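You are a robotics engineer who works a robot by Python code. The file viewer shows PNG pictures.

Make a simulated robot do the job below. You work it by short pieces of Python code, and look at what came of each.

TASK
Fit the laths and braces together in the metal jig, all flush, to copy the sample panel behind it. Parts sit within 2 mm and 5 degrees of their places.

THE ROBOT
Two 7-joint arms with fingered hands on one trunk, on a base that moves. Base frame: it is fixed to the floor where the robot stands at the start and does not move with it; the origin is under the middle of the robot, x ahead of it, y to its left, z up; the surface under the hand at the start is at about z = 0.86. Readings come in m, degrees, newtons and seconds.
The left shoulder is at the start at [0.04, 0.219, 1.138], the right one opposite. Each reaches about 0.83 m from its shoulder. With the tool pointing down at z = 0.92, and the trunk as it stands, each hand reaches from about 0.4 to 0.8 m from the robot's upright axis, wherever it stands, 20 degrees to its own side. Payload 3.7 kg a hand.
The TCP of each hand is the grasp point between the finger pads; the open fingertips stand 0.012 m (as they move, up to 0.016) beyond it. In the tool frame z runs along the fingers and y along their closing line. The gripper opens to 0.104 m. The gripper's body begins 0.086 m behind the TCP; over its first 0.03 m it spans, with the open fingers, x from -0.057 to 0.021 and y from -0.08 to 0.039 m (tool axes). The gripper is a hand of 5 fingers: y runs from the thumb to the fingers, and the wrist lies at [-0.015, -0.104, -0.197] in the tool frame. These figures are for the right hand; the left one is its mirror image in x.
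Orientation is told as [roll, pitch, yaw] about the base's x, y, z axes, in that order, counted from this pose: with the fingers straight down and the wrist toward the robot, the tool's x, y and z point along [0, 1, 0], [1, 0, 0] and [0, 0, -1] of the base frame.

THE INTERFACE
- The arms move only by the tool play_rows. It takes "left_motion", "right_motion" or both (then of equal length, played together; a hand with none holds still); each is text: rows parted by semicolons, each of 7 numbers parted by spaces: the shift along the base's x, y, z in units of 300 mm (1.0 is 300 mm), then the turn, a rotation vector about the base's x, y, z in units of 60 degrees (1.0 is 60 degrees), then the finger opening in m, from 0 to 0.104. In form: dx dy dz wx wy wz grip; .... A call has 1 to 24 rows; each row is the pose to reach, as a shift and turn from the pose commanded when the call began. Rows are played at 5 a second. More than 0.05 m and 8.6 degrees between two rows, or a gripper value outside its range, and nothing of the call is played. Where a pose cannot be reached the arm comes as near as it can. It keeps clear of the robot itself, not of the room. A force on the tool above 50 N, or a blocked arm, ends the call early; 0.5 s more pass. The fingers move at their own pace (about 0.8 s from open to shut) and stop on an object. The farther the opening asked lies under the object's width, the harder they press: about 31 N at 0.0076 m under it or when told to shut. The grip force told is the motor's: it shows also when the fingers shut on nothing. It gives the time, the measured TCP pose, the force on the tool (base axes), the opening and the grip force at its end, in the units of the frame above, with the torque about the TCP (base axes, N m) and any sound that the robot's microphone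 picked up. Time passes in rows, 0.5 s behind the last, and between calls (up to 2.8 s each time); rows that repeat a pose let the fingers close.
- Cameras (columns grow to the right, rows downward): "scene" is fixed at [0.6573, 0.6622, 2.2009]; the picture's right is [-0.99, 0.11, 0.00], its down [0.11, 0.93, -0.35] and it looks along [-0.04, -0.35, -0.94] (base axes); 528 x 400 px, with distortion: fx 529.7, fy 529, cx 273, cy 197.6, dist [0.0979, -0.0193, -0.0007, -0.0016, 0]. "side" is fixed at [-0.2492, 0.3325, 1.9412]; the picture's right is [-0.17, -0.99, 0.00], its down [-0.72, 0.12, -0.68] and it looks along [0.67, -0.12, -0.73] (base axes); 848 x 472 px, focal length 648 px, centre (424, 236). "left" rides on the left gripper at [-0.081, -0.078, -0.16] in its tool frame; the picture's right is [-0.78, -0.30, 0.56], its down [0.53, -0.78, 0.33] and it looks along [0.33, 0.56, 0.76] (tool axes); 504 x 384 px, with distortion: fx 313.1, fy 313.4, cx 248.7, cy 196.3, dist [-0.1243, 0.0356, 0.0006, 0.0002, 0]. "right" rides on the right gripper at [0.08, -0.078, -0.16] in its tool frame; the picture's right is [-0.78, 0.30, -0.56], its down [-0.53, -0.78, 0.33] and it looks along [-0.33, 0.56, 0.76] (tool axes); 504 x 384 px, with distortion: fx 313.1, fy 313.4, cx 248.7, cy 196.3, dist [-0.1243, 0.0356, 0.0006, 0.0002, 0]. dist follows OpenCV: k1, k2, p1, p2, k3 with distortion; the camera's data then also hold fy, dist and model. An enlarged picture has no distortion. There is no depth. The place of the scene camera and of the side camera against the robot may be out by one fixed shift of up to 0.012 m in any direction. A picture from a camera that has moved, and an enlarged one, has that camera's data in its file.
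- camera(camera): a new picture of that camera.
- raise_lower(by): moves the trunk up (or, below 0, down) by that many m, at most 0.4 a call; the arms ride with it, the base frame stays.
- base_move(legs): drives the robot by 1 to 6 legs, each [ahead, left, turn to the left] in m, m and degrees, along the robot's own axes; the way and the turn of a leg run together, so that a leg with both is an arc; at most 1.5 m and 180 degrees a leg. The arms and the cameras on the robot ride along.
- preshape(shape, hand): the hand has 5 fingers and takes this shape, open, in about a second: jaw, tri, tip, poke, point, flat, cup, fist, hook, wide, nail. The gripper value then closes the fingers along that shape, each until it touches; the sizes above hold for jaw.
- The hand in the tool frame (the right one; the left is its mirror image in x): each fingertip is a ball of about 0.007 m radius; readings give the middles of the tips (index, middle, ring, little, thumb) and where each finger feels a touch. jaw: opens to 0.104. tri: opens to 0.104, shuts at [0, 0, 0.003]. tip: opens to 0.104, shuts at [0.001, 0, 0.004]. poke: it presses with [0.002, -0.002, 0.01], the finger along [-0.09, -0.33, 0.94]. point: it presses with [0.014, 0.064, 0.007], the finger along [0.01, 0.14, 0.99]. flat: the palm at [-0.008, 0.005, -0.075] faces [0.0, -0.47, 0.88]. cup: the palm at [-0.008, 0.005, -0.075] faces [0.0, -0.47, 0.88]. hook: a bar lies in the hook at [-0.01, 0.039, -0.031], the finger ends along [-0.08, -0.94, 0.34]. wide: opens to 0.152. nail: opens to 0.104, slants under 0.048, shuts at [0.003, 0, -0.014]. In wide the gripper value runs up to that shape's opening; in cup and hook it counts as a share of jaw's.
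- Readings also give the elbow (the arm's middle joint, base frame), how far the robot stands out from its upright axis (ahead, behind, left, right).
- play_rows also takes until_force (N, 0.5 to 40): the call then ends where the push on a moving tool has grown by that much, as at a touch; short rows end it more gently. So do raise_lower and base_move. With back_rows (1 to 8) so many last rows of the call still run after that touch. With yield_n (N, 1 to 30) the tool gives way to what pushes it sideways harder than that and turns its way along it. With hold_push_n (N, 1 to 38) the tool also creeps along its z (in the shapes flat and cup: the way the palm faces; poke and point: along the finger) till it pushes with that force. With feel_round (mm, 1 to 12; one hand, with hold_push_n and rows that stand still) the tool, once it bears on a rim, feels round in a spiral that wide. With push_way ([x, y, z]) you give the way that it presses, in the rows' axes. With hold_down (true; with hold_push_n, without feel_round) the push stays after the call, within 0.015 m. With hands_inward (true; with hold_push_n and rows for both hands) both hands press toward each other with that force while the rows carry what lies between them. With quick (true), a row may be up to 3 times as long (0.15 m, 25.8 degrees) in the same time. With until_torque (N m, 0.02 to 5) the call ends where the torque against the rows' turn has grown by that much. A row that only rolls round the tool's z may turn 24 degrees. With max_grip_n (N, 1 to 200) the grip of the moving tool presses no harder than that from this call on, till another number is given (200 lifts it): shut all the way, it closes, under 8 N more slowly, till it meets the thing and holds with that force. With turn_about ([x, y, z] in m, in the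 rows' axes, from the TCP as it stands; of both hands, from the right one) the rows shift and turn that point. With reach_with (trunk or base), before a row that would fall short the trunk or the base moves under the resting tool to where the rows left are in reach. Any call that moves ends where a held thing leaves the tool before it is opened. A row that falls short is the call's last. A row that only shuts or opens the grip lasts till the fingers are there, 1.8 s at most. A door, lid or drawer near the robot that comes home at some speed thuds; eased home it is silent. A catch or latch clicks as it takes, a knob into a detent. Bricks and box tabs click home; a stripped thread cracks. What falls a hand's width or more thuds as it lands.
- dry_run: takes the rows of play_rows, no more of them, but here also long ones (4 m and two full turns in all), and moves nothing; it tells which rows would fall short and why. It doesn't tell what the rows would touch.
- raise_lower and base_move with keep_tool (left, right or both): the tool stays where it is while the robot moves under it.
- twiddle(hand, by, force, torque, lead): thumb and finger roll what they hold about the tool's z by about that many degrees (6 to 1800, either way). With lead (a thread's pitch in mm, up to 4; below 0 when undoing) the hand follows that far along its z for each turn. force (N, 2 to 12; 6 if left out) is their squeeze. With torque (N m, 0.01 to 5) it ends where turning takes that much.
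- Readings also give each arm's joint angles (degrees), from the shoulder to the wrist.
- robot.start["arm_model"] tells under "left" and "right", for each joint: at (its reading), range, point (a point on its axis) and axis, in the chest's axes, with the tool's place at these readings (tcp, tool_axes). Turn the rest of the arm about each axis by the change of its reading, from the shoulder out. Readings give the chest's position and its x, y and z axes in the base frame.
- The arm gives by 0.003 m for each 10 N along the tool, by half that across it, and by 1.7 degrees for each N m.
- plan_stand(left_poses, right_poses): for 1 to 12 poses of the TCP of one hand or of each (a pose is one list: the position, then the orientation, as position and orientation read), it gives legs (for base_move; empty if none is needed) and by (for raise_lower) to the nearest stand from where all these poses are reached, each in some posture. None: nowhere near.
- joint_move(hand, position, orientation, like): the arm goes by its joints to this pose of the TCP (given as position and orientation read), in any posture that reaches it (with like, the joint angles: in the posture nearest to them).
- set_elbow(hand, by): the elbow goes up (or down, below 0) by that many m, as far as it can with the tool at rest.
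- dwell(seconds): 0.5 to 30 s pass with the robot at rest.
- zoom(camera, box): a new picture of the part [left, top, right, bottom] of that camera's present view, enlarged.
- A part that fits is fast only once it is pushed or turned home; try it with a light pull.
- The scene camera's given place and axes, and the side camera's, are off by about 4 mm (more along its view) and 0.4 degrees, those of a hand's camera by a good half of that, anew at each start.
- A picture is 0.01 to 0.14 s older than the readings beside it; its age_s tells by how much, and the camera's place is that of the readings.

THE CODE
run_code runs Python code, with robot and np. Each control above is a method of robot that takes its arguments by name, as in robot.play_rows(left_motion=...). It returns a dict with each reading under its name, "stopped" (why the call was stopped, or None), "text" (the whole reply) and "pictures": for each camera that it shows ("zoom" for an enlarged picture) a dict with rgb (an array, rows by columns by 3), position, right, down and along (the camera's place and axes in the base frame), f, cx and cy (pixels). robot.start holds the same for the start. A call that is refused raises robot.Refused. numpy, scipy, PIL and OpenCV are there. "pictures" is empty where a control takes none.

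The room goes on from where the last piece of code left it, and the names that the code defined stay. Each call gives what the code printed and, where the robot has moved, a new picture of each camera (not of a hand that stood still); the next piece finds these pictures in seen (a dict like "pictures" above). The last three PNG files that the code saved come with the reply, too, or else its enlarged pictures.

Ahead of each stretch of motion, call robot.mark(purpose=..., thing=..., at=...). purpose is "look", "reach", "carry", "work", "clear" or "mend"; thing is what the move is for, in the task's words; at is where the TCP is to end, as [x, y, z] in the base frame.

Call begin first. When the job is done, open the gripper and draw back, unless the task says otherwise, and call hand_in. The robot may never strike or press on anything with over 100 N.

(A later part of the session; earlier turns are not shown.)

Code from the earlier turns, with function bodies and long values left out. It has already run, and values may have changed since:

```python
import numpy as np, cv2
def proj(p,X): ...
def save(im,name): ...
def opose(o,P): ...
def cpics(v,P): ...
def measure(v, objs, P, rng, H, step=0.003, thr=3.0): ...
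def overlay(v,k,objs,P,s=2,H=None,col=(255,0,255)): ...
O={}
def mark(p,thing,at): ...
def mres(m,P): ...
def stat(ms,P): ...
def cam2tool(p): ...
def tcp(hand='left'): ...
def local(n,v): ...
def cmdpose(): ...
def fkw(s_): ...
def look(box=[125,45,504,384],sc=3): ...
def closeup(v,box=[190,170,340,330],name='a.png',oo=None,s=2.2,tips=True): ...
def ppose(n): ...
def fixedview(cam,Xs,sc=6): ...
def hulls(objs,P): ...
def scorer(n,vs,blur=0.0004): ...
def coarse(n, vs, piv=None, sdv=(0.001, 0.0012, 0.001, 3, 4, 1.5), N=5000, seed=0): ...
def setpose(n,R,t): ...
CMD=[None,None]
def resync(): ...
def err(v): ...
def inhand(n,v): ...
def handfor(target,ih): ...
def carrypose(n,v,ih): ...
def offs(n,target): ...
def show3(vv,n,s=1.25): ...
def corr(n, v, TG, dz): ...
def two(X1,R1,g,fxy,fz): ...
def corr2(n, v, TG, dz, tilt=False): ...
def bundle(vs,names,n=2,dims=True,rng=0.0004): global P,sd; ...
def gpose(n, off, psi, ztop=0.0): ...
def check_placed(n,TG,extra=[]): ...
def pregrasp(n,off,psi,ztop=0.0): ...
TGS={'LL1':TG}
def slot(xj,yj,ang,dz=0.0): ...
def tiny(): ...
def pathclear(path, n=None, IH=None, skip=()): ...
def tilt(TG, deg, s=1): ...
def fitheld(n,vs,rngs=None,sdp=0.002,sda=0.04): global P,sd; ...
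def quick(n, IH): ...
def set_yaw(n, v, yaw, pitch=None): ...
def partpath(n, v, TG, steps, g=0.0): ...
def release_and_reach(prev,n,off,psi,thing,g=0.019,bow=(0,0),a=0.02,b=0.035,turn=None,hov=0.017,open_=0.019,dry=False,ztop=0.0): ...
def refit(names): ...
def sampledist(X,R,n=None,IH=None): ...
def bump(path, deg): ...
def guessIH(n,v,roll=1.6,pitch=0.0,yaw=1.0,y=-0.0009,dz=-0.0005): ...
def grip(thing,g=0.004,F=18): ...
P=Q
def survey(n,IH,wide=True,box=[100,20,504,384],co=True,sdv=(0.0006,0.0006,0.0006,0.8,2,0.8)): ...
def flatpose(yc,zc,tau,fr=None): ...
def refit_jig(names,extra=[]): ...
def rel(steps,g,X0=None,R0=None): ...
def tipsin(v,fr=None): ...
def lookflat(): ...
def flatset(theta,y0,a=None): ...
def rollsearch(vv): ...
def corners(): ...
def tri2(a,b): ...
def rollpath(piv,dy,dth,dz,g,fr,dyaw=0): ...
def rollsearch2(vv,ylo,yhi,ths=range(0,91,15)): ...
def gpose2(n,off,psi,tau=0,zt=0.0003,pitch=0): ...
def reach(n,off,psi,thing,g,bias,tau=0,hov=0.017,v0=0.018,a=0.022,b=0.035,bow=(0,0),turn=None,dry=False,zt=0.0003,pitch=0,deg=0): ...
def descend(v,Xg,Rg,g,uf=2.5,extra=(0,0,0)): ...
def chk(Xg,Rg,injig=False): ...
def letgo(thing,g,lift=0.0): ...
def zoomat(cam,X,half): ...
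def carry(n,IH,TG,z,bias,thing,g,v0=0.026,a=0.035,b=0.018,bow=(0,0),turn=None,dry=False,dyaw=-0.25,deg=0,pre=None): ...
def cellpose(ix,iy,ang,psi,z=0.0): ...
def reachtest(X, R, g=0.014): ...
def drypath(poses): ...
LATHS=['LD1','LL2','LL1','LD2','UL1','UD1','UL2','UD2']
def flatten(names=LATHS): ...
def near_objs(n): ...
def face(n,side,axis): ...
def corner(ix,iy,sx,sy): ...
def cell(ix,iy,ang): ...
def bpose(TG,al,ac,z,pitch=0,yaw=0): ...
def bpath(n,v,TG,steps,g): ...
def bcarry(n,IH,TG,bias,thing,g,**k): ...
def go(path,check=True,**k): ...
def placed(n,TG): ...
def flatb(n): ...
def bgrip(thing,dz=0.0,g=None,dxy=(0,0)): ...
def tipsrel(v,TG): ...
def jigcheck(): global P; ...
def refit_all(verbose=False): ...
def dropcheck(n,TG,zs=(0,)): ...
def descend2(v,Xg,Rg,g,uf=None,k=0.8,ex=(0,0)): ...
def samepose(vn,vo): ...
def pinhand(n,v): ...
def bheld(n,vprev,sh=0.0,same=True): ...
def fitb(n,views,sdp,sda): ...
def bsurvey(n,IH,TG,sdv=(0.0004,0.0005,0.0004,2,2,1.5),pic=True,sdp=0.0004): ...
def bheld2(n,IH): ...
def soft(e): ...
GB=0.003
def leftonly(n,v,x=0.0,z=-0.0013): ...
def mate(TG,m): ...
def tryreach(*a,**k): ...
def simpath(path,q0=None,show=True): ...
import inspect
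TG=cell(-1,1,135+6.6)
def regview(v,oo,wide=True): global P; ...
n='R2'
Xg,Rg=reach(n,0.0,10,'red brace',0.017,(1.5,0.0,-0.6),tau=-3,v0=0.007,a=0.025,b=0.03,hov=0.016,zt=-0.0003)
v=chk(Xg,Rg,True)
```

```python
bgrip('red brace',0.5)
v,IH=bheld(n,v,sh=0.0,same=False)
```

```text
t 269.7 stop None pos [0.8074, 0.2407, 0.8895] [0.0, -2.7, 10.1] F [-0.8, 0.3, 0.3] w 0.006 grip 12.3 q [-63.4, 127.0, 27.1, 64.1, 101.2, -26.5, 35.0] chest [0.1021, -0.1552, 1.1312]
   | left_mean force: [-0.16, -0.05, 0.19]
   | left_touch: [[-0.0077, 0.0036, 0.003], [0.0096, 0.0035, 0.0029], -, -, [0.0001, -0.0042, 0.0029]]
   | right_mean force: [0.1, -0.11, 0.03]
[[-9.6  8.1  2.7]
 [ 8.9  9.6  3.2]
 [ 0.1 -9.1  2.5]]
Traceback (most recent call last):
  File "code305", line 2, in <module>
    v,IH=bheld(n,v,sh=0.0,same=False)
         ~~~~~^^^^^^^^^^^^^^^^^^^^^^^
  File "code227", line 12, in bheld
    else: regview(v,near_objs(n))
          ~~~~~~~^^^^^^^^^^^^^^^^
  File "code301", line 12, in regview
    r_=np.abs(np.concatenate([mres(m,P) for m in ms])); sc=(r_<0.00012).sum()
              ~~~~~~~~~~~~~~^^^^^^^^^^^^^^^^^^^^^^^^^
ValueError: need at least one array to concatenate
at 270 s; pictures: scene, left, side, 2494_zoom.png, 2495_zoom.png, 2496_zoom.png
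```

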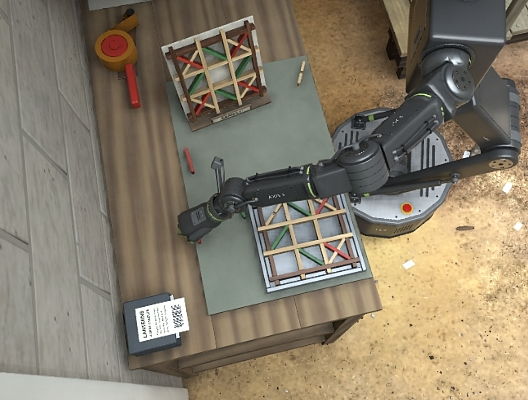

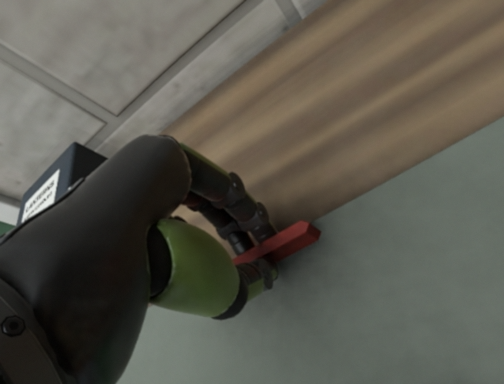

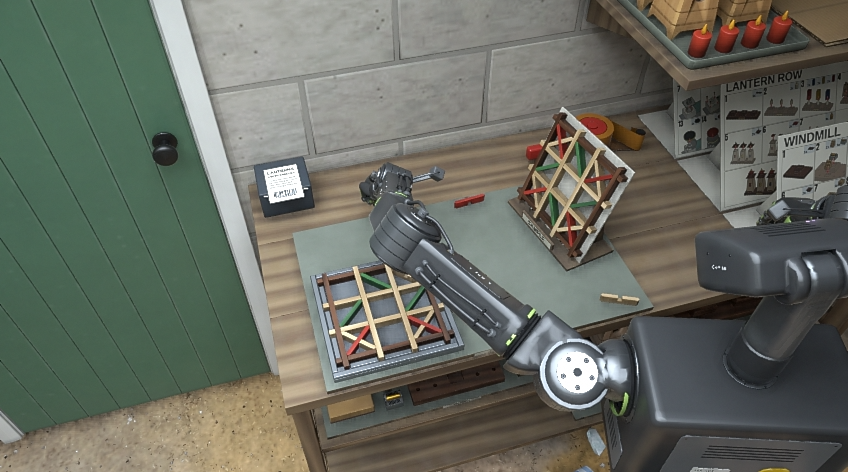

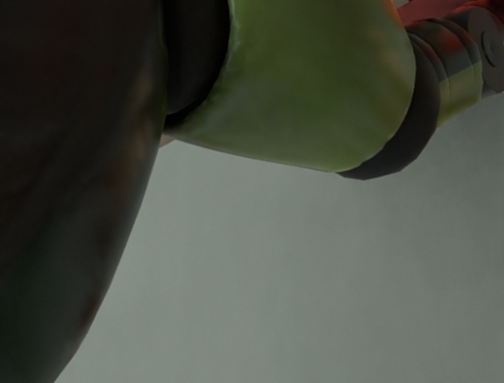

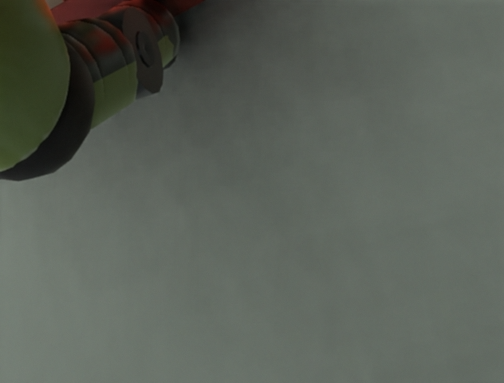

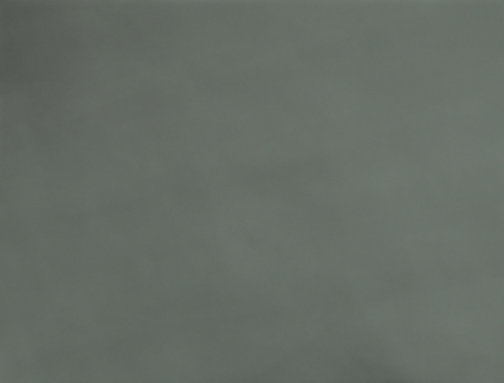

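```python
vprev=v; v=look([100,20,504,384]); samepose(v,vprev)
IH=leftonly(n,v,0.0,-0.0015)
TG=cell(1,-1,135+6.6); TGS[n]=TG; d=mate(TG,'W3')
T2=bpose(TG,-1.5,0,0,5)
p=carry(n,IH,T2,0.024,(0.5,0.0,0.5),'red brace',GB,v0=0.012,a=0.035,b=0.017,dry=True)
```

```text
fit R2 [('left', 103, 0.055)] sd [0.23 0.28 0.43] [0.42 0.44 0.72]
in hand: top [ 1.45 -0.81 -0.5 ] roll,pitch,yaw [ 3.9   0.8  -2.61]
diagonal 79.68 play +- 0.97 centre off nominal [ 0.25 -0.27]
light brace centre in the red slot (along, across) [ 0.13 -0.53] angle 90.3
10 rows
clear :99 :99 :99 :99 :99 UL2:14 UL2:14 UL2:12 LL1:9 LL1:3
[0.8062 0.2396 0.9013] [-0.  -3.  10.1]
[0.7942 0.2387 0.9167] [-0.3 -3.1 12.8]
[0.7677 0.2366 0.9259] [-0.8 -3.4 18.6]
[0.7361 0.2342 0.9317] [-1.5 -3.6 25.5]
[0.7046 0.2318 0.9351] [-2.1 -3.8 32.5]
[0.673  0.2293 0.9367] [-2.8 -3.8 39.4]
[0.6453 0.2272 0.9365] [-3.4 -3.8 45.5]
[0.6244 0.2256 0.935 ] [-3.9 -3.8 50.1]
[0.6106 0.2245 0.9319] [-4.2 -3.7 53.1]
[0.6063 0.2242 0.926 ] [-4.3 -3.7 54.1]
every row is in reach
left fingertips at the last pose, as now bent (base frame): [[0.619, 0.226, 0.924], [0.605, 0.237, 0.923], [0.576, 0.233, 0.981], [0.567, 0.24, 0.987], [0.602, 0.217, 0.923]]
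at 270 s; pictures: scene, side, t.png, a.png
```

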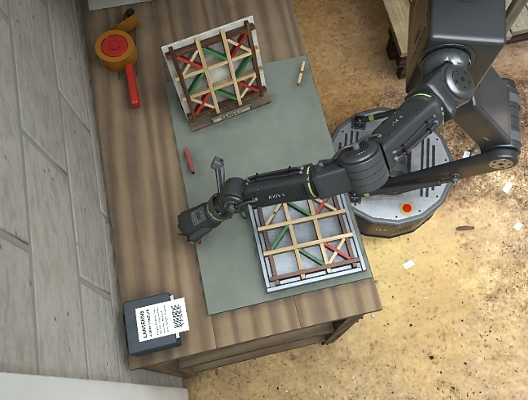

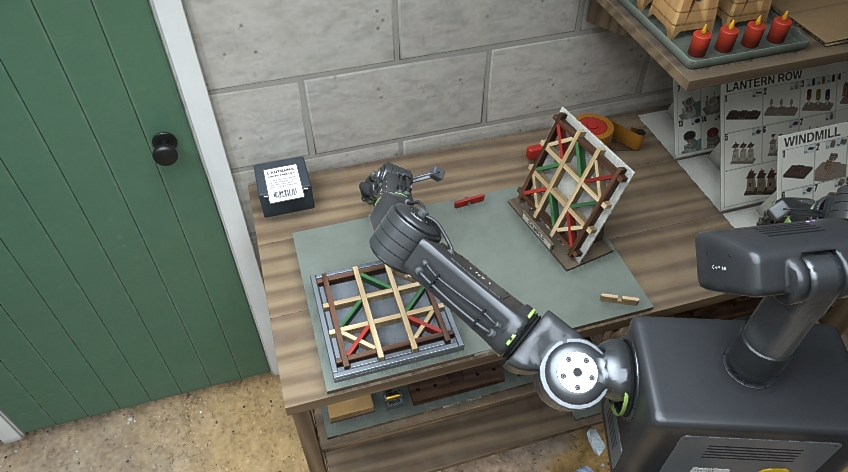

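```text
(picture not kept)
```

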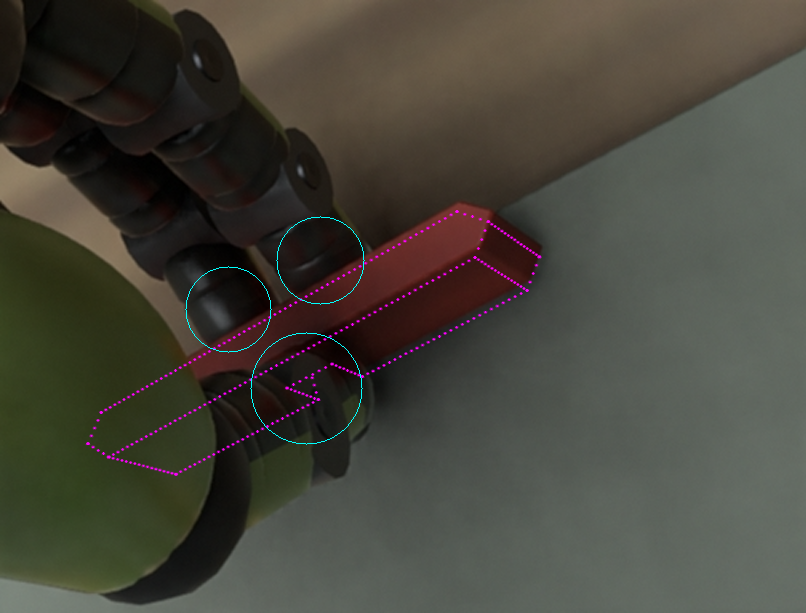

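```python
carry(n,IH,T2,0.024,(0.5,0.0,0.5),'red brace',GB,v0=0.012,a=0.035,b=0.017)
v,vs,vd,IH,e,w=bsurvey(n,IH,TG,sdv=(0.0007,0.0006,0.0006,2,3,1.5))
```

```text
10 rows
clear :99 :99 :99 :99 :99 UL2:14 UL2:14 UL2:12 LL1:9 LL1:3
t 272.1 stop None pos [0.6065, 0.223, 0.9238] [-3.9, -3.7, 53.7] F [-0.1, 0.6, -0.1] w 0.0043 grip 7.3 q [-20.2, 120.9, -2.5, 120.1, 60.0, -65.6, 121.8] chest [0.1017, -0.1558, 1.1311]
   | left_touch: [[-0.0078, 0.0022, 0.0044], [0.0089, 0.0032, 0.0029], -, -, [0.0001, -0.0035, 0.0024]]
reg (534, 0.047) left383 [-1.52  0.42 -1.42] [ 0.012 -0.014 -0.039]
true-cmd mm [ 0.23 -0.37 -0.63] deg [ 0.24  0.15 -0.41]
fit R2 [('left', 116, 0.109)] sd [0.22 0.24 0.35] [0.38 0.44 0.7 ]
in hand: top [ 0.25 -0.25 -0.44] roll,pitch,yaw [ 3.93  2.57 -4.09]
R2 ends (along,across,up) mm [-2.85  1.35 27.35] [-3.4  -1.65 18.62] roll,pitch,yaw [-0.11  6.45 -2.21]
at 272 s; pictures: scene, left, side, t.png, a.png
```

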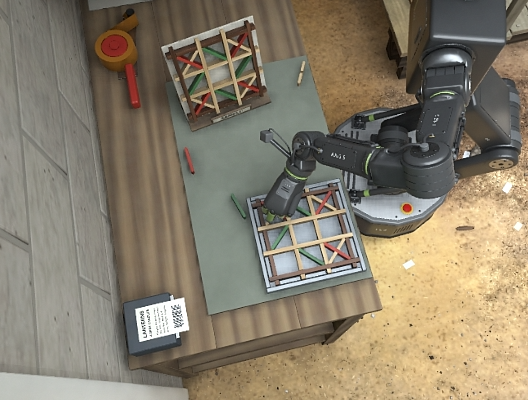

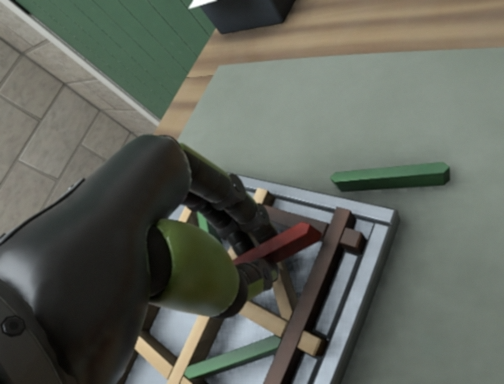

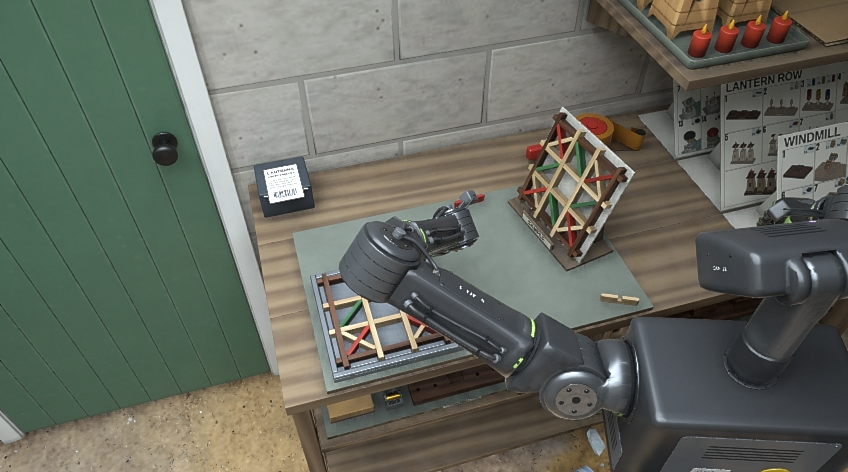

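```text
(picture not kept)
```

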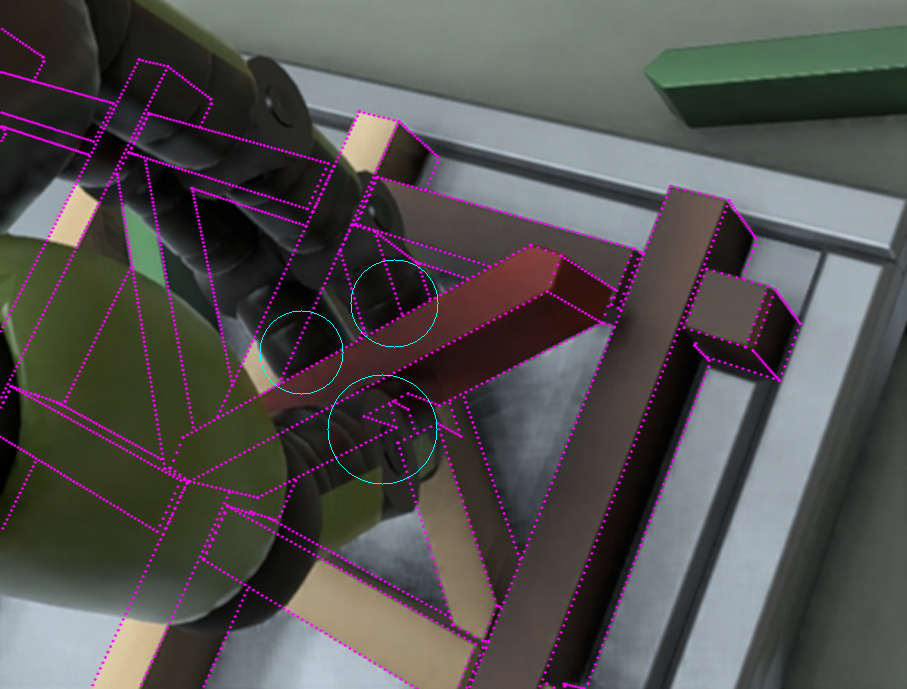

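```python
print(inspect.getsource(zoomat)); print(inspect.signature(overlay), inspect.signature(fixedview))
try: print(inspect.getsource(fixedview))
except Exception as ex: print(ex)
im=overlay(vs,0,[O[n],O['UL2'],O['LL1'],O['LD2'],O['UD2'] if 'UD2' in O else O['UD1']],P,2); save(im,'b.png')
print(len(vs['pics']) if 'pics' in vs else vs.keys())
```

```text
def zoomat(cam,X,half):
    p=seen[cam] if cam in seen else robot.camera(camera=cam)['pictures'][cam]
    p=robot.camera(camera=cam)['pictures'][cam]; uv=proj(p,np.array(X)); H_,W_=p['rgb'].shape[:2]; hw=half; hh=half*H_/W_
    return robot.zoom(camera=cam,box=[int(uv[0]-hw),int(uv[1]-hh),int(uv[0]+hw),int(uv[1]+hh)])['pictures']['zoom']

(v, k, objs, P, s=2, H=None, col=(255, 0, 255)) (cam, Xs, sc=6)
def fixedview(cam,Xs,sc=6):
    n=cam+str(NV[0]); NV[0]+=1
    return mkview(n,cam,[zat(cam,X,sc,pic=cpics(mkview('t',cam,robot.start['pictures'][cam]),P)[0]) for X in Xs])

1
at 272 s; pictures: b.png
```

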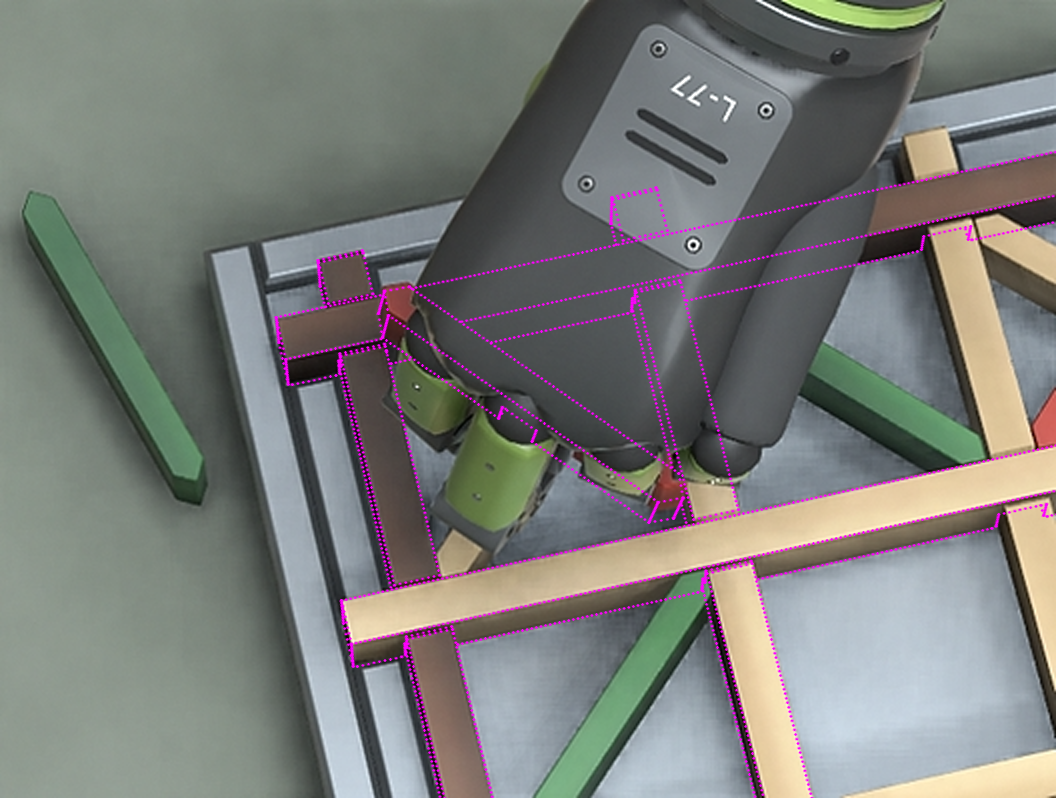

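```python
def tipzoom(vs,n,name='b.png',s=8,h=28):
    R,t=opose(O[n],P); pc=cpics(vs,P)[0]; im=overlay(vs,0,[O[n]],P,s); out=[]
    raw=cv2.resize(pc['rgb'],None,fx=s,fy=s,interpolation=cv2.INTER_CUBIC)
    for sg in(-1,1):
        u=proj(pc,t+R@[sg*(P['bL']/2-0.003),0,0.012]); x0,y0=int((u[0]-h)*s),int((u[1]-h)*s)
        out.append(np.vstack([im[y0:y0+2*h*s,x0:x0+2*h*s],raw[y0:y0+2*h*s,x0:x0+2*h*s]]))
    save(np.hstack(out),name)
tipzoom(vs,n)
```

```text
at 272 s; pictures: b.png
```

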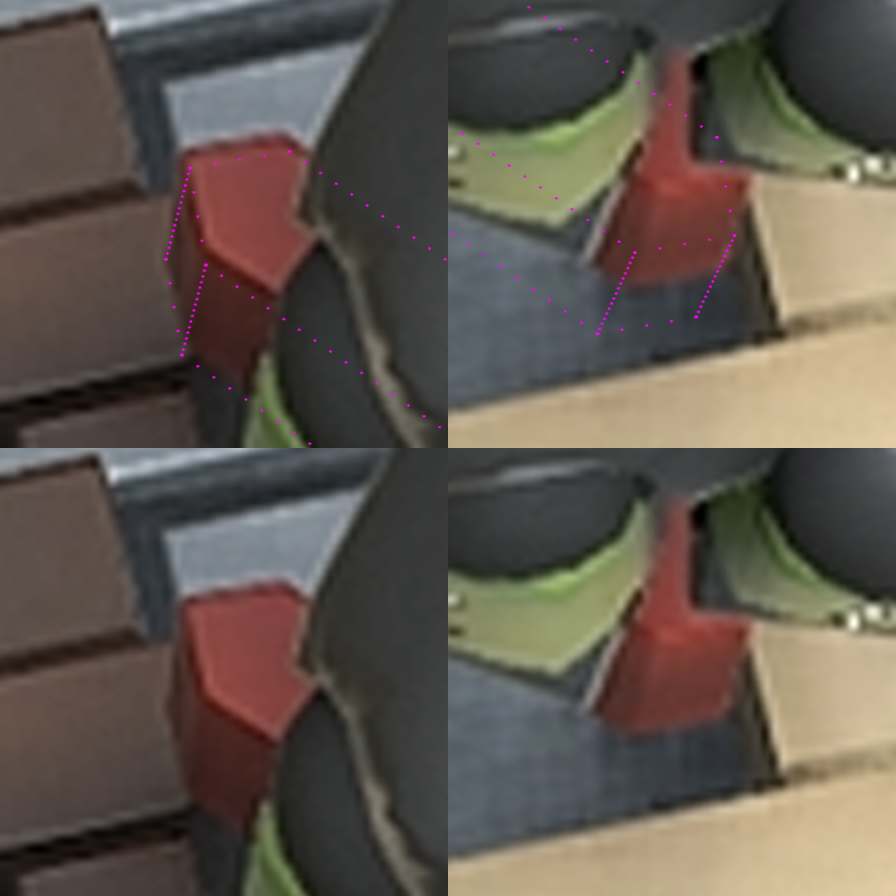

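```python
from scipy.optimize import least_squares
def cropxy(vs,n,sg,xy,s=8,h=28):
    R,t=opose(O[n],P); pc=cpics(vs,P)[0]; u=proj(pc,t+R@[sg*(P['bL']/2-0.003),0,0.012]); x0,y0=int((u[0]-h)*s),int((u[1]-h)*s)
    return np.array([(x0+xy[0]-(2*h*s if sg>0 else 0))/s,(y0+xy[1])/s])
def ptfit(n,v,vs,pts,sig=0.00025):
    global P
    pc=cpics(vs,P)[0]; keys=[n+'.'+k for k in('x','y','z','a','rx','ry')]; x0=np.array([P[k] for k in keys]); sc=np.array([.003]*3+[.06]*3)
    for it,rng in enumerate([0.0006,0.0008,0.0005]):
        H=hulls(list(O.values()),P); ms=measure(v,[O[n]],P,rng,H,step=0.0015,nocham=1)
        def f(x):
            Q=dict(P); Q.update(zip(keys,x)); R,t=opose(O[n],Q); r=[np.concatenate([mres(m,Q) for m in ms])/0.0003]
            for q,u in pts:
                W=t+R@np.array(q); r.append((proj(pc,W)-u)*((W-pc['position'])@pc['along'])/pc['f']/sig)
            r.append((x-x0)/sc); return np.concatenate(r)
        s_=least_squares(f,np.array([P[k] for k in keys]),x_scale=sc,loss='soft_l1',f_scale=2); P.update(zip(keys,s_.x))
    print('left',stat(ms,P),'points',np.round(f(s_.x)[-6-2*len(pts):-6]*sig*1000,2))
L2,W2_,Hh=P['bL']/2,P['bw']/2,P['bh']
R_,t_=opose(O[n],P); pc=cpics(vs,P)[0]
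for q in [(-L2,0,Hh),(-L2+W2_,W2_,Hh),(-L2+W2_,-W2_,Hh),(L2,0,Hh),(L2,0,0),(L2-W2_,-W2_,0)]:
    sg=np.sign(q[0]); print(np.round(q,4),np.round((proj(pc,t_+R_@np.array(q))-cropxy(vs,n,sg,(0,0)))*8))
pts=[((-L2,0,Hh),cropxy(vs,n,-1,(183,153))),((-L2+W2_,W2_,Hh),cropxy(vs,n,-1,(287,133))),((-L2+W2_,-W2_,Hh),cropxy(vs,n,-1,(207,253))),
     ((L2,0,Hh),cropxy(vs,n,1,(750,180))),((L2,0,0),cropxy(vs,n,1,(720,268))),((L2-W2_,-W2_,0),cropxy(vs,n,1,(622,285)))]
ptfit(n,v,vs,pts); IH=pinhand(n,v); e,w=offs(n,TG); tipzoom(vs,n)
```

```text
[-0.0389  0.      0.0173] [186. 164.]
[-0.0349  0.0039  0.0173] [288. 149.]
[-0.0349 -0.0039  0.0173] [204. 262.]
[0.0389 0.     0.0173] [730. 231.]
[0.0389 0.     0.    ] [692. 313.]
[ 0.0349 -0.0039  0.    ] [592. 329.]
left (108, 0.103) points [-0.03 -0.03 -0.17  0.07 -0.23 -0.18  0.02 -0.    0.12  0.09 -0.02  0.17]
in hand: top [-0.09 -1.23 -2.61] roll,pitch,yaw [ 3.81  0.22 -2.96]
R2 ends (along,across,up) mm [-2.55  1.6  27.83] [-2.76  0.24 22.23] roll,pitch,yaw [-0.15  4.14 -1.  ]
at 272 s; pictures: b.png
```

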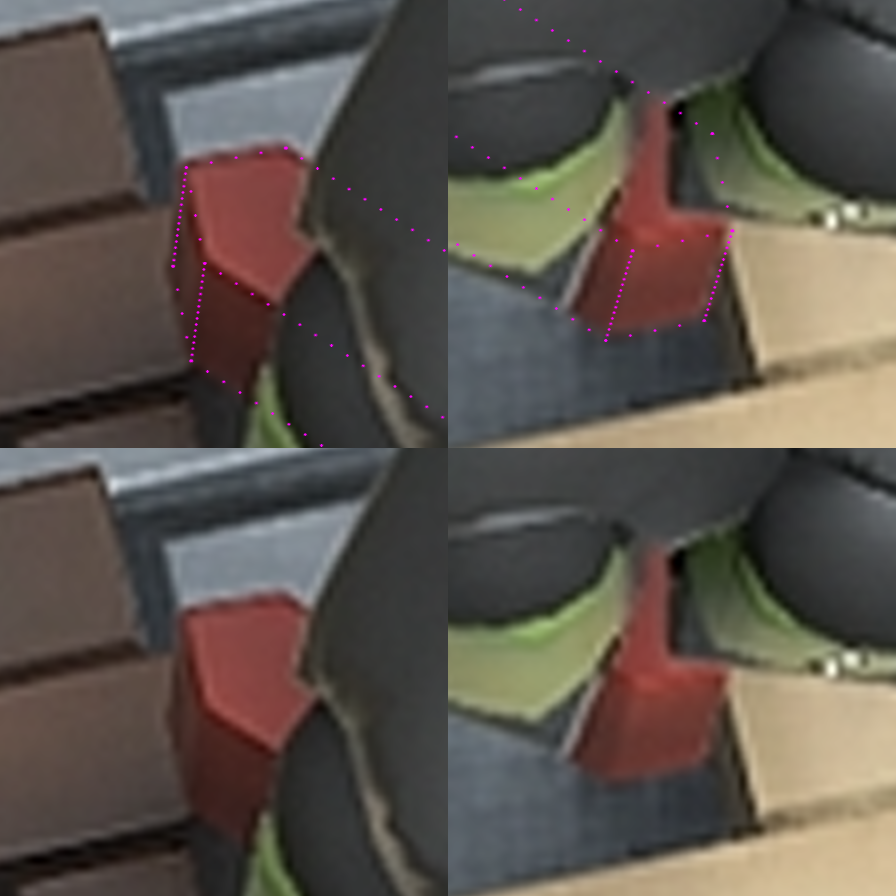

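```python
def qsurvey(n,IH,TG):
    v=look([100,20,504,384]); regview(v,near_objs(n)); err(v); carrypose(n,v,IH)
    t=opose(O[n],P)[1]+[0,0,0.01]; vs=fixedview('scene',[t]); e,w=offs(n,TG); tiny()
    closeup(v,[180,160,380,330],'a.png',[O[k] for k in [n]+LATHS+[m for m in TGS if m!=n and m not in LATHS]],1.8); tipzoom(vs,n); return v,vs
path,IH=bpath(n,v,TG,[(-2.0,0.0,21,5),(-1.7,0.0,17.2,5),(0.7,0.0,17.0,5)],GB)
mark('carry','red brace',handfor(TG,IH)[0]); r=go(path,check=False,until_force=3)
if r['stopped']: resync()
v,vs=qsurvey(n,IH,TG)
```

```text
t 273.9 stop None pos [0.6031, 0.2269, 0.9172] [-5.0, -3.3, 55.0] F [1.0, -1.3, 0.0] w 0.0038 grip 5.0 q [-19.7, 119.3, -3.8, 120.4, 58.5, -65.6, 123.4] chest [0.1016, -0.1558, 1.1311]
   | left_touch: [[-0.0096, 0.0034, 0.0038], [0.0079, 0.0041, 0.0038], -, -, [-0.0001, -0.004, 0.0026]]
reg (486, 0.105) left386 [-2.45  0.24 -0.75] [-0.035  0.066  0.014]
true-cmd mm [-0.76  0.87 -0.93] deg [ 0.02  0.1  -0.13]
R2 ends (along,across,up) mm [ 2.36 -0.53 20.21] [ 2.04 -0.13 13.2 ] roll,pitch,yaw [0.13 5.17 0.29]
at 274 s; pictures: scene, left, side, t.png, a.png, b.png
```

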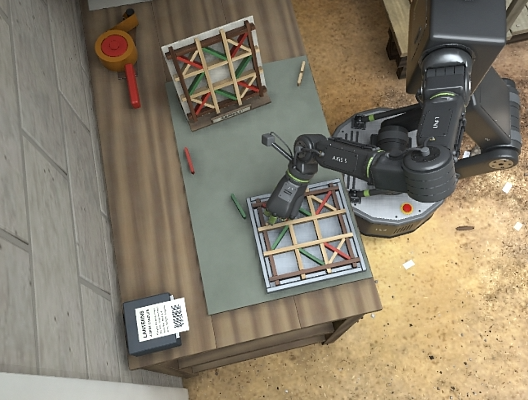

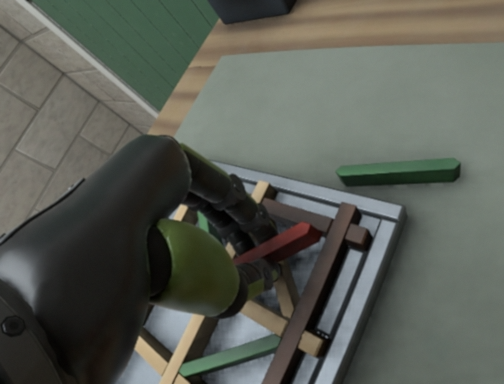

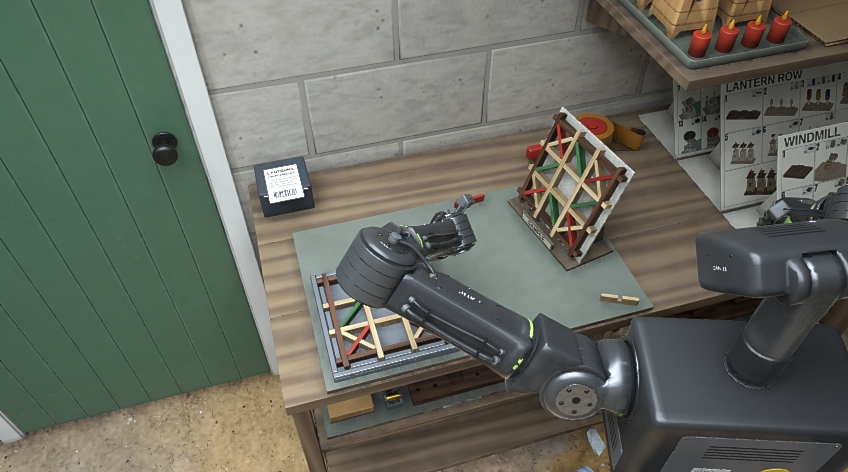

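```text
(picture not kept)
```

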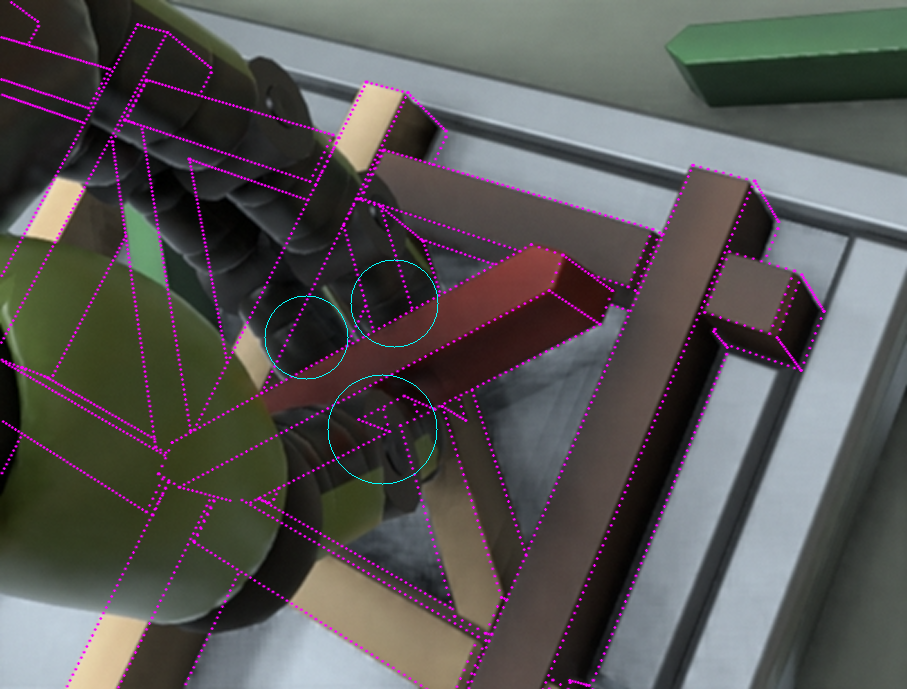

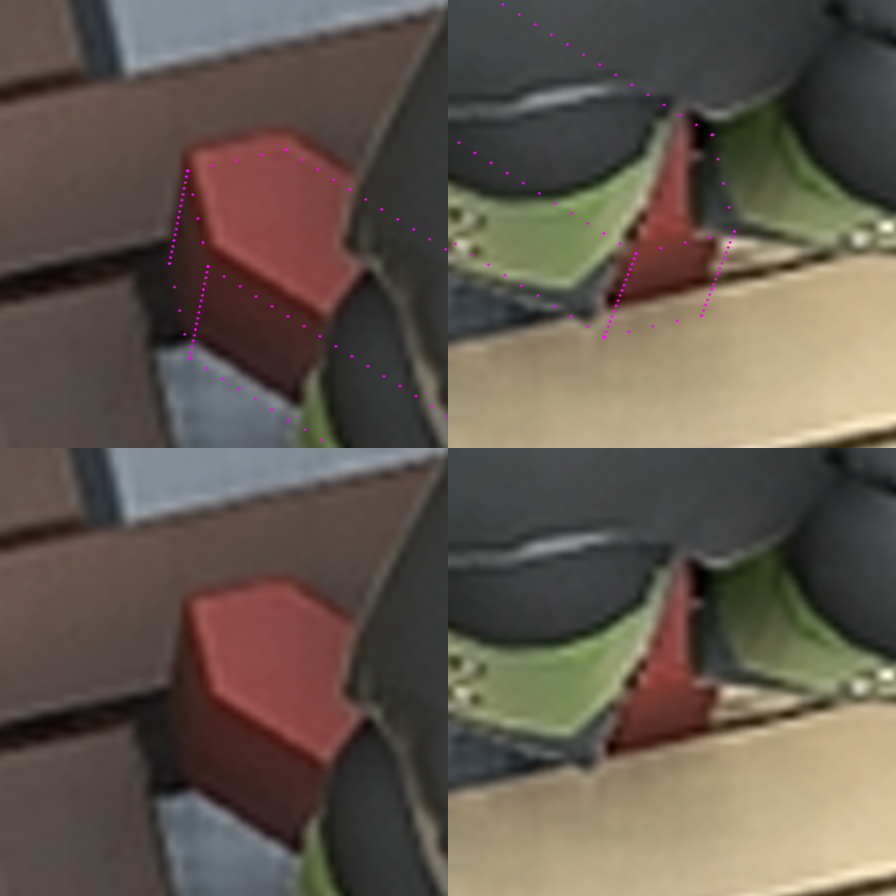

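```python
pts=[((-L2,0,Hh),cropxy(vs,n,-1,(188,153))),((-L2+W2_,W2_,Hh),cropxy(vs,n,-1,(287,130))),((-L2+W2_,-W2_,Hh),cropxy(vs,n,-1,(213,253))),((-L2+W2_,-W2_,0),cropxy(vs,n,-1,(195,345)))]
ptfit(n,v,vs,pts); IH2=pinhand(n,v); e,w=offs(n,TG); tipzoom(vs,n); T=tipsrel(v,TG)
```

```text
left (108, 0.104) points [-0.28  0.08 -0.19  0.33 -0.47 -0.06 -0.81 -0.24]
in hand: top [-0.44 -1.23 -2.4 ] roll,pitch,yaw [ 3.71  1.4  -3.55]
R2 ends (along,across,up) mm [ 1.72 -0.17 20.85] [ 1.24 -0.63 12.29] roll,pitch,yaw [-0.03  6.32 -0.33]
index, middle, thumb in the slot frame [[-5.3, -10.1, 28.8], [11.8, -12.4, 27.4], [2.6, 8.2, 28.0]]
at 274 s; pictures: b.png
```

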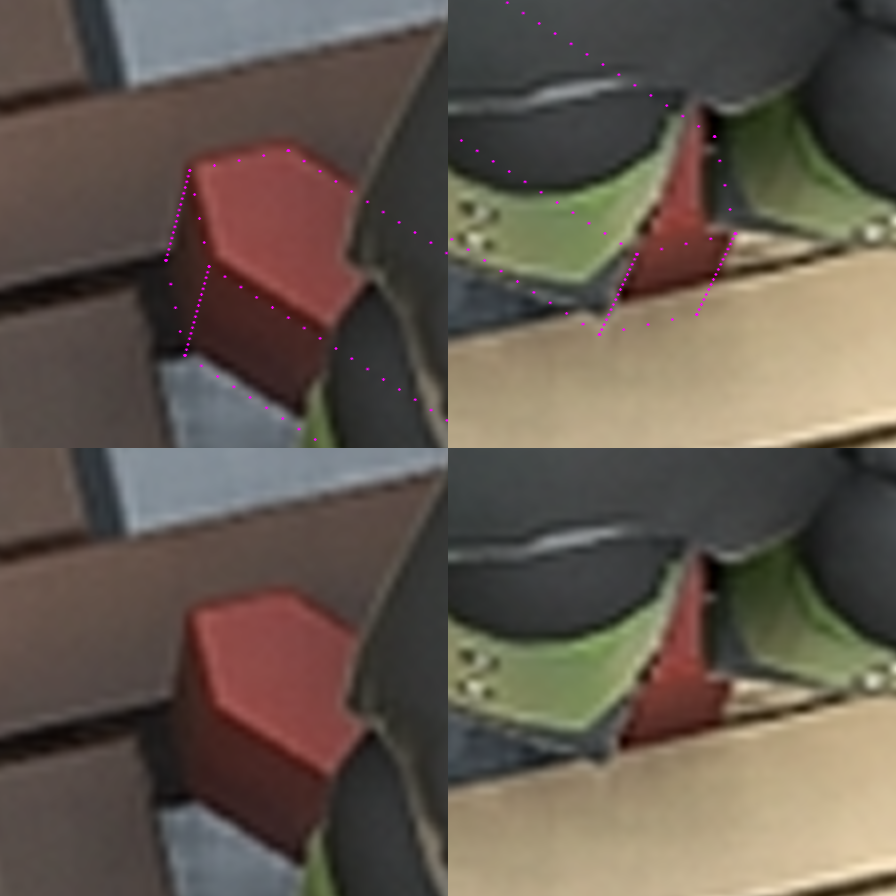

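```python
path,IH=bpath(n,v,TG,[(1.1,-0.35,15.6,3.5),(0.7,-0.35,14.3,0.6)],GB)
mark('carry','red brace',handfor(TG,IH)[0]); r=go(path,check=False,until_force=3)
if r['stopped']: resync()
v,vs=qsurvey(n,IH,TG); T=tipsrel(v,TG)
```

```text
t 274.8 stop None pos [0.6045, 0.2273, 0.916] [0.5, -3.9, 55.0] F [0.1, 0.1, -1.0] w 0.0033 grip 4.7 q [-26.3, 123.3, 1.2, 117.9, 62.9, -67.7, 121.4] chest [0.1018, -0.1559, 1.1311]
   | left_touch: [[-0.0091, 0.0032, 0.0042], [0.0089, 0.0036, 0.0028], -, -, [-0.0007, -0.004, 0.0032]]
reg (539, 0.089) left388 [-1.72 -0.31 -1.26] [0.02  0.087 0.075]
true-cmd mm [-1.54  1.66 -0.42] deg [-0.03 -0.2  -0.06]
R2 ends (along,across,up) mm [ 1.73 -0.56 15.4 ] [ 1.72 -0.47 14.21] roll,pitch,yaw [-0.15  0.87  0.07]
index, middle, thumb in the slot frame [[-6.1, -10.2, 26.4], [10.8, -10.2, 26.1], [1.7, 8.1, 26.3]]
at 275 s; pictures: scene, left, side, t.png, a.png, b.png
```

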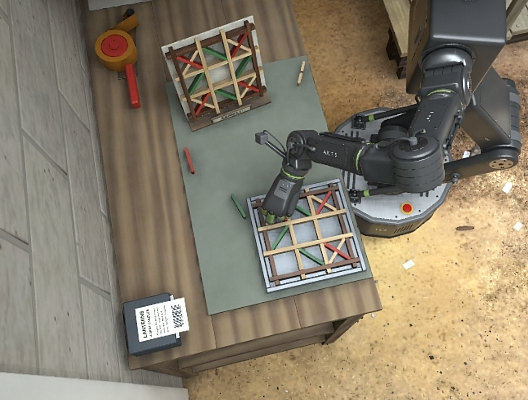

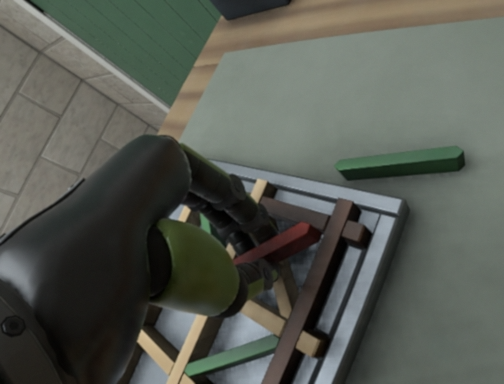

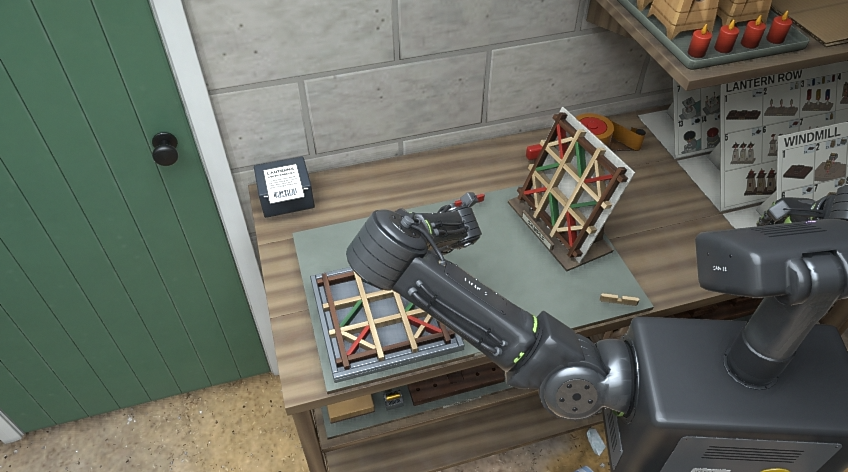

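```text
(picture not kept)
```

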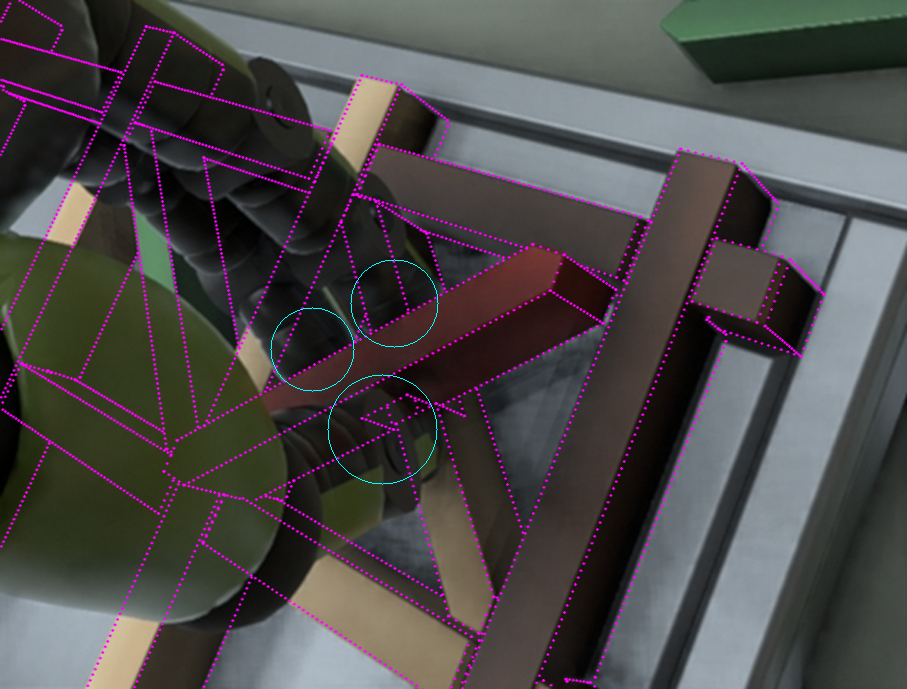

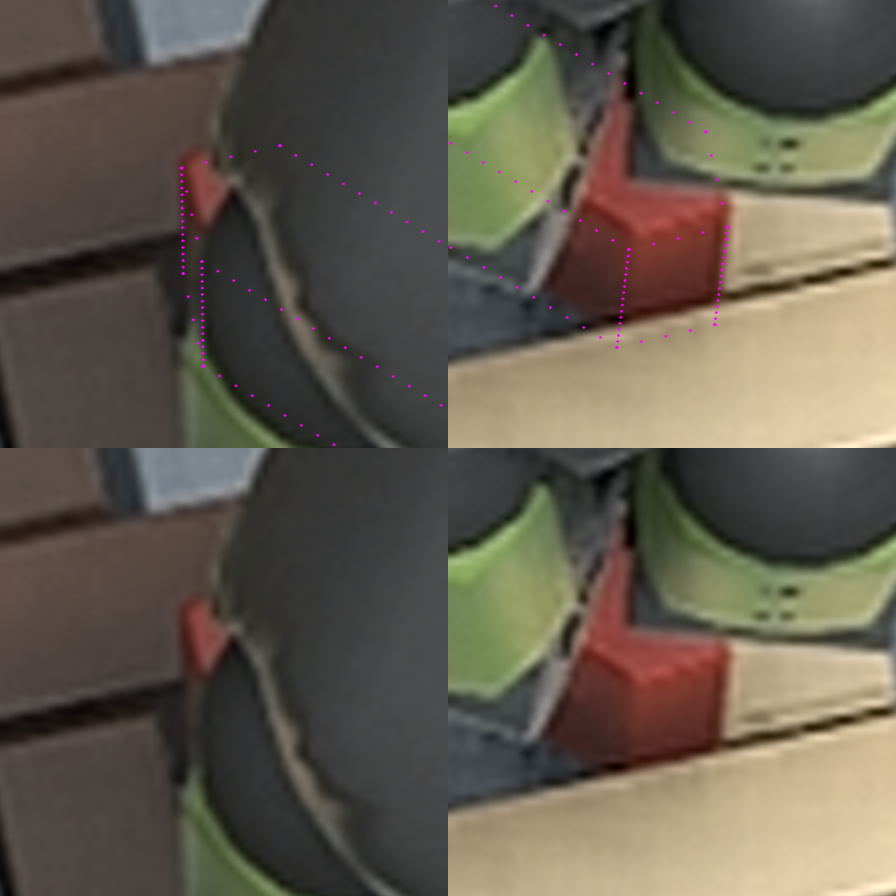

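```python
X1=CMD[0]+TG[0]@np.array([-0.0009,0.0,-0.0005]); mark('carry','red brace',X1)
r=go([(X1,CMD[1],GB)],check=False)
v,vs=qsurvey(n,IH,TG); T=tipsrel(v,TG)
```

```text
t 275.6 stop None pos [0.6053, 0.226, 0.9146] [0.5, -3.9, 55.0] F [-0.5, 0.7, 1.2] w 0.0046 grip 5.5 q [-26.7, 123.4, 1.6, 117.6, 63.0, -67.6, 121.5] chest [0.1016, -0.1558, 1.1311]
   | left_touch: [[-0.0081, 0.0032, 0.0046], [0.0084, 0.004, 0.0035], -, -, [-0.0005, -0.0042, 0.0035]]
reg (537, 0.076) left390 [-1.74 -0.05 -0.29] [-0.01   0.063  0.017]
true-cmd mm [-0.9   1.3  -0.42] deg [-0.05 -0.17 -0.07]
R2 ends (along,across,up) mm [ 0.11 -0.66 14.9 ] [ 0.1  -0.59 13.73] roll,pitch,yaw [-0.12  0.86  0.05]
index, middle, thumb in the slot frame [[-7.6, -11.4, 25.1], [10.0, -11.6, 26.2], [0.1, 8.0, 25.8]]
at 276 s; pictures: scene, side, t.png, a.png, b.png
```

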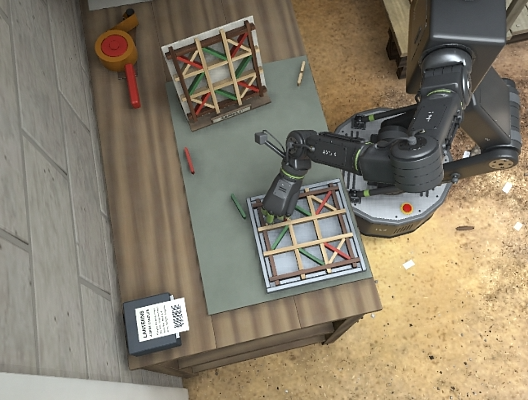

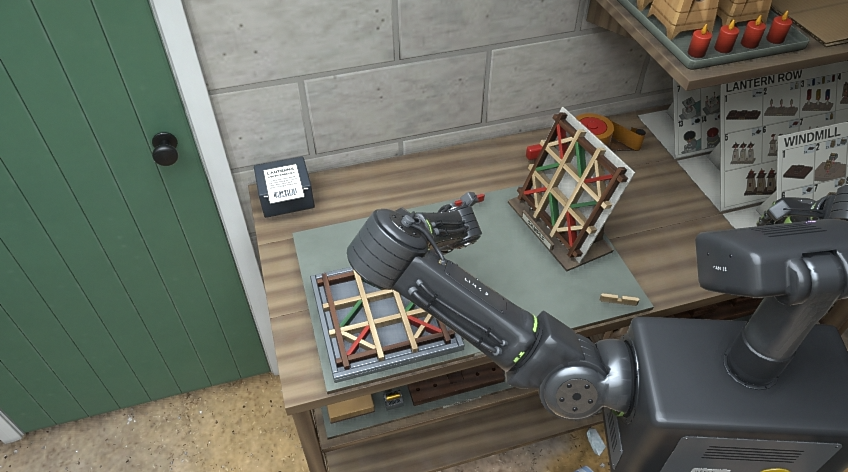

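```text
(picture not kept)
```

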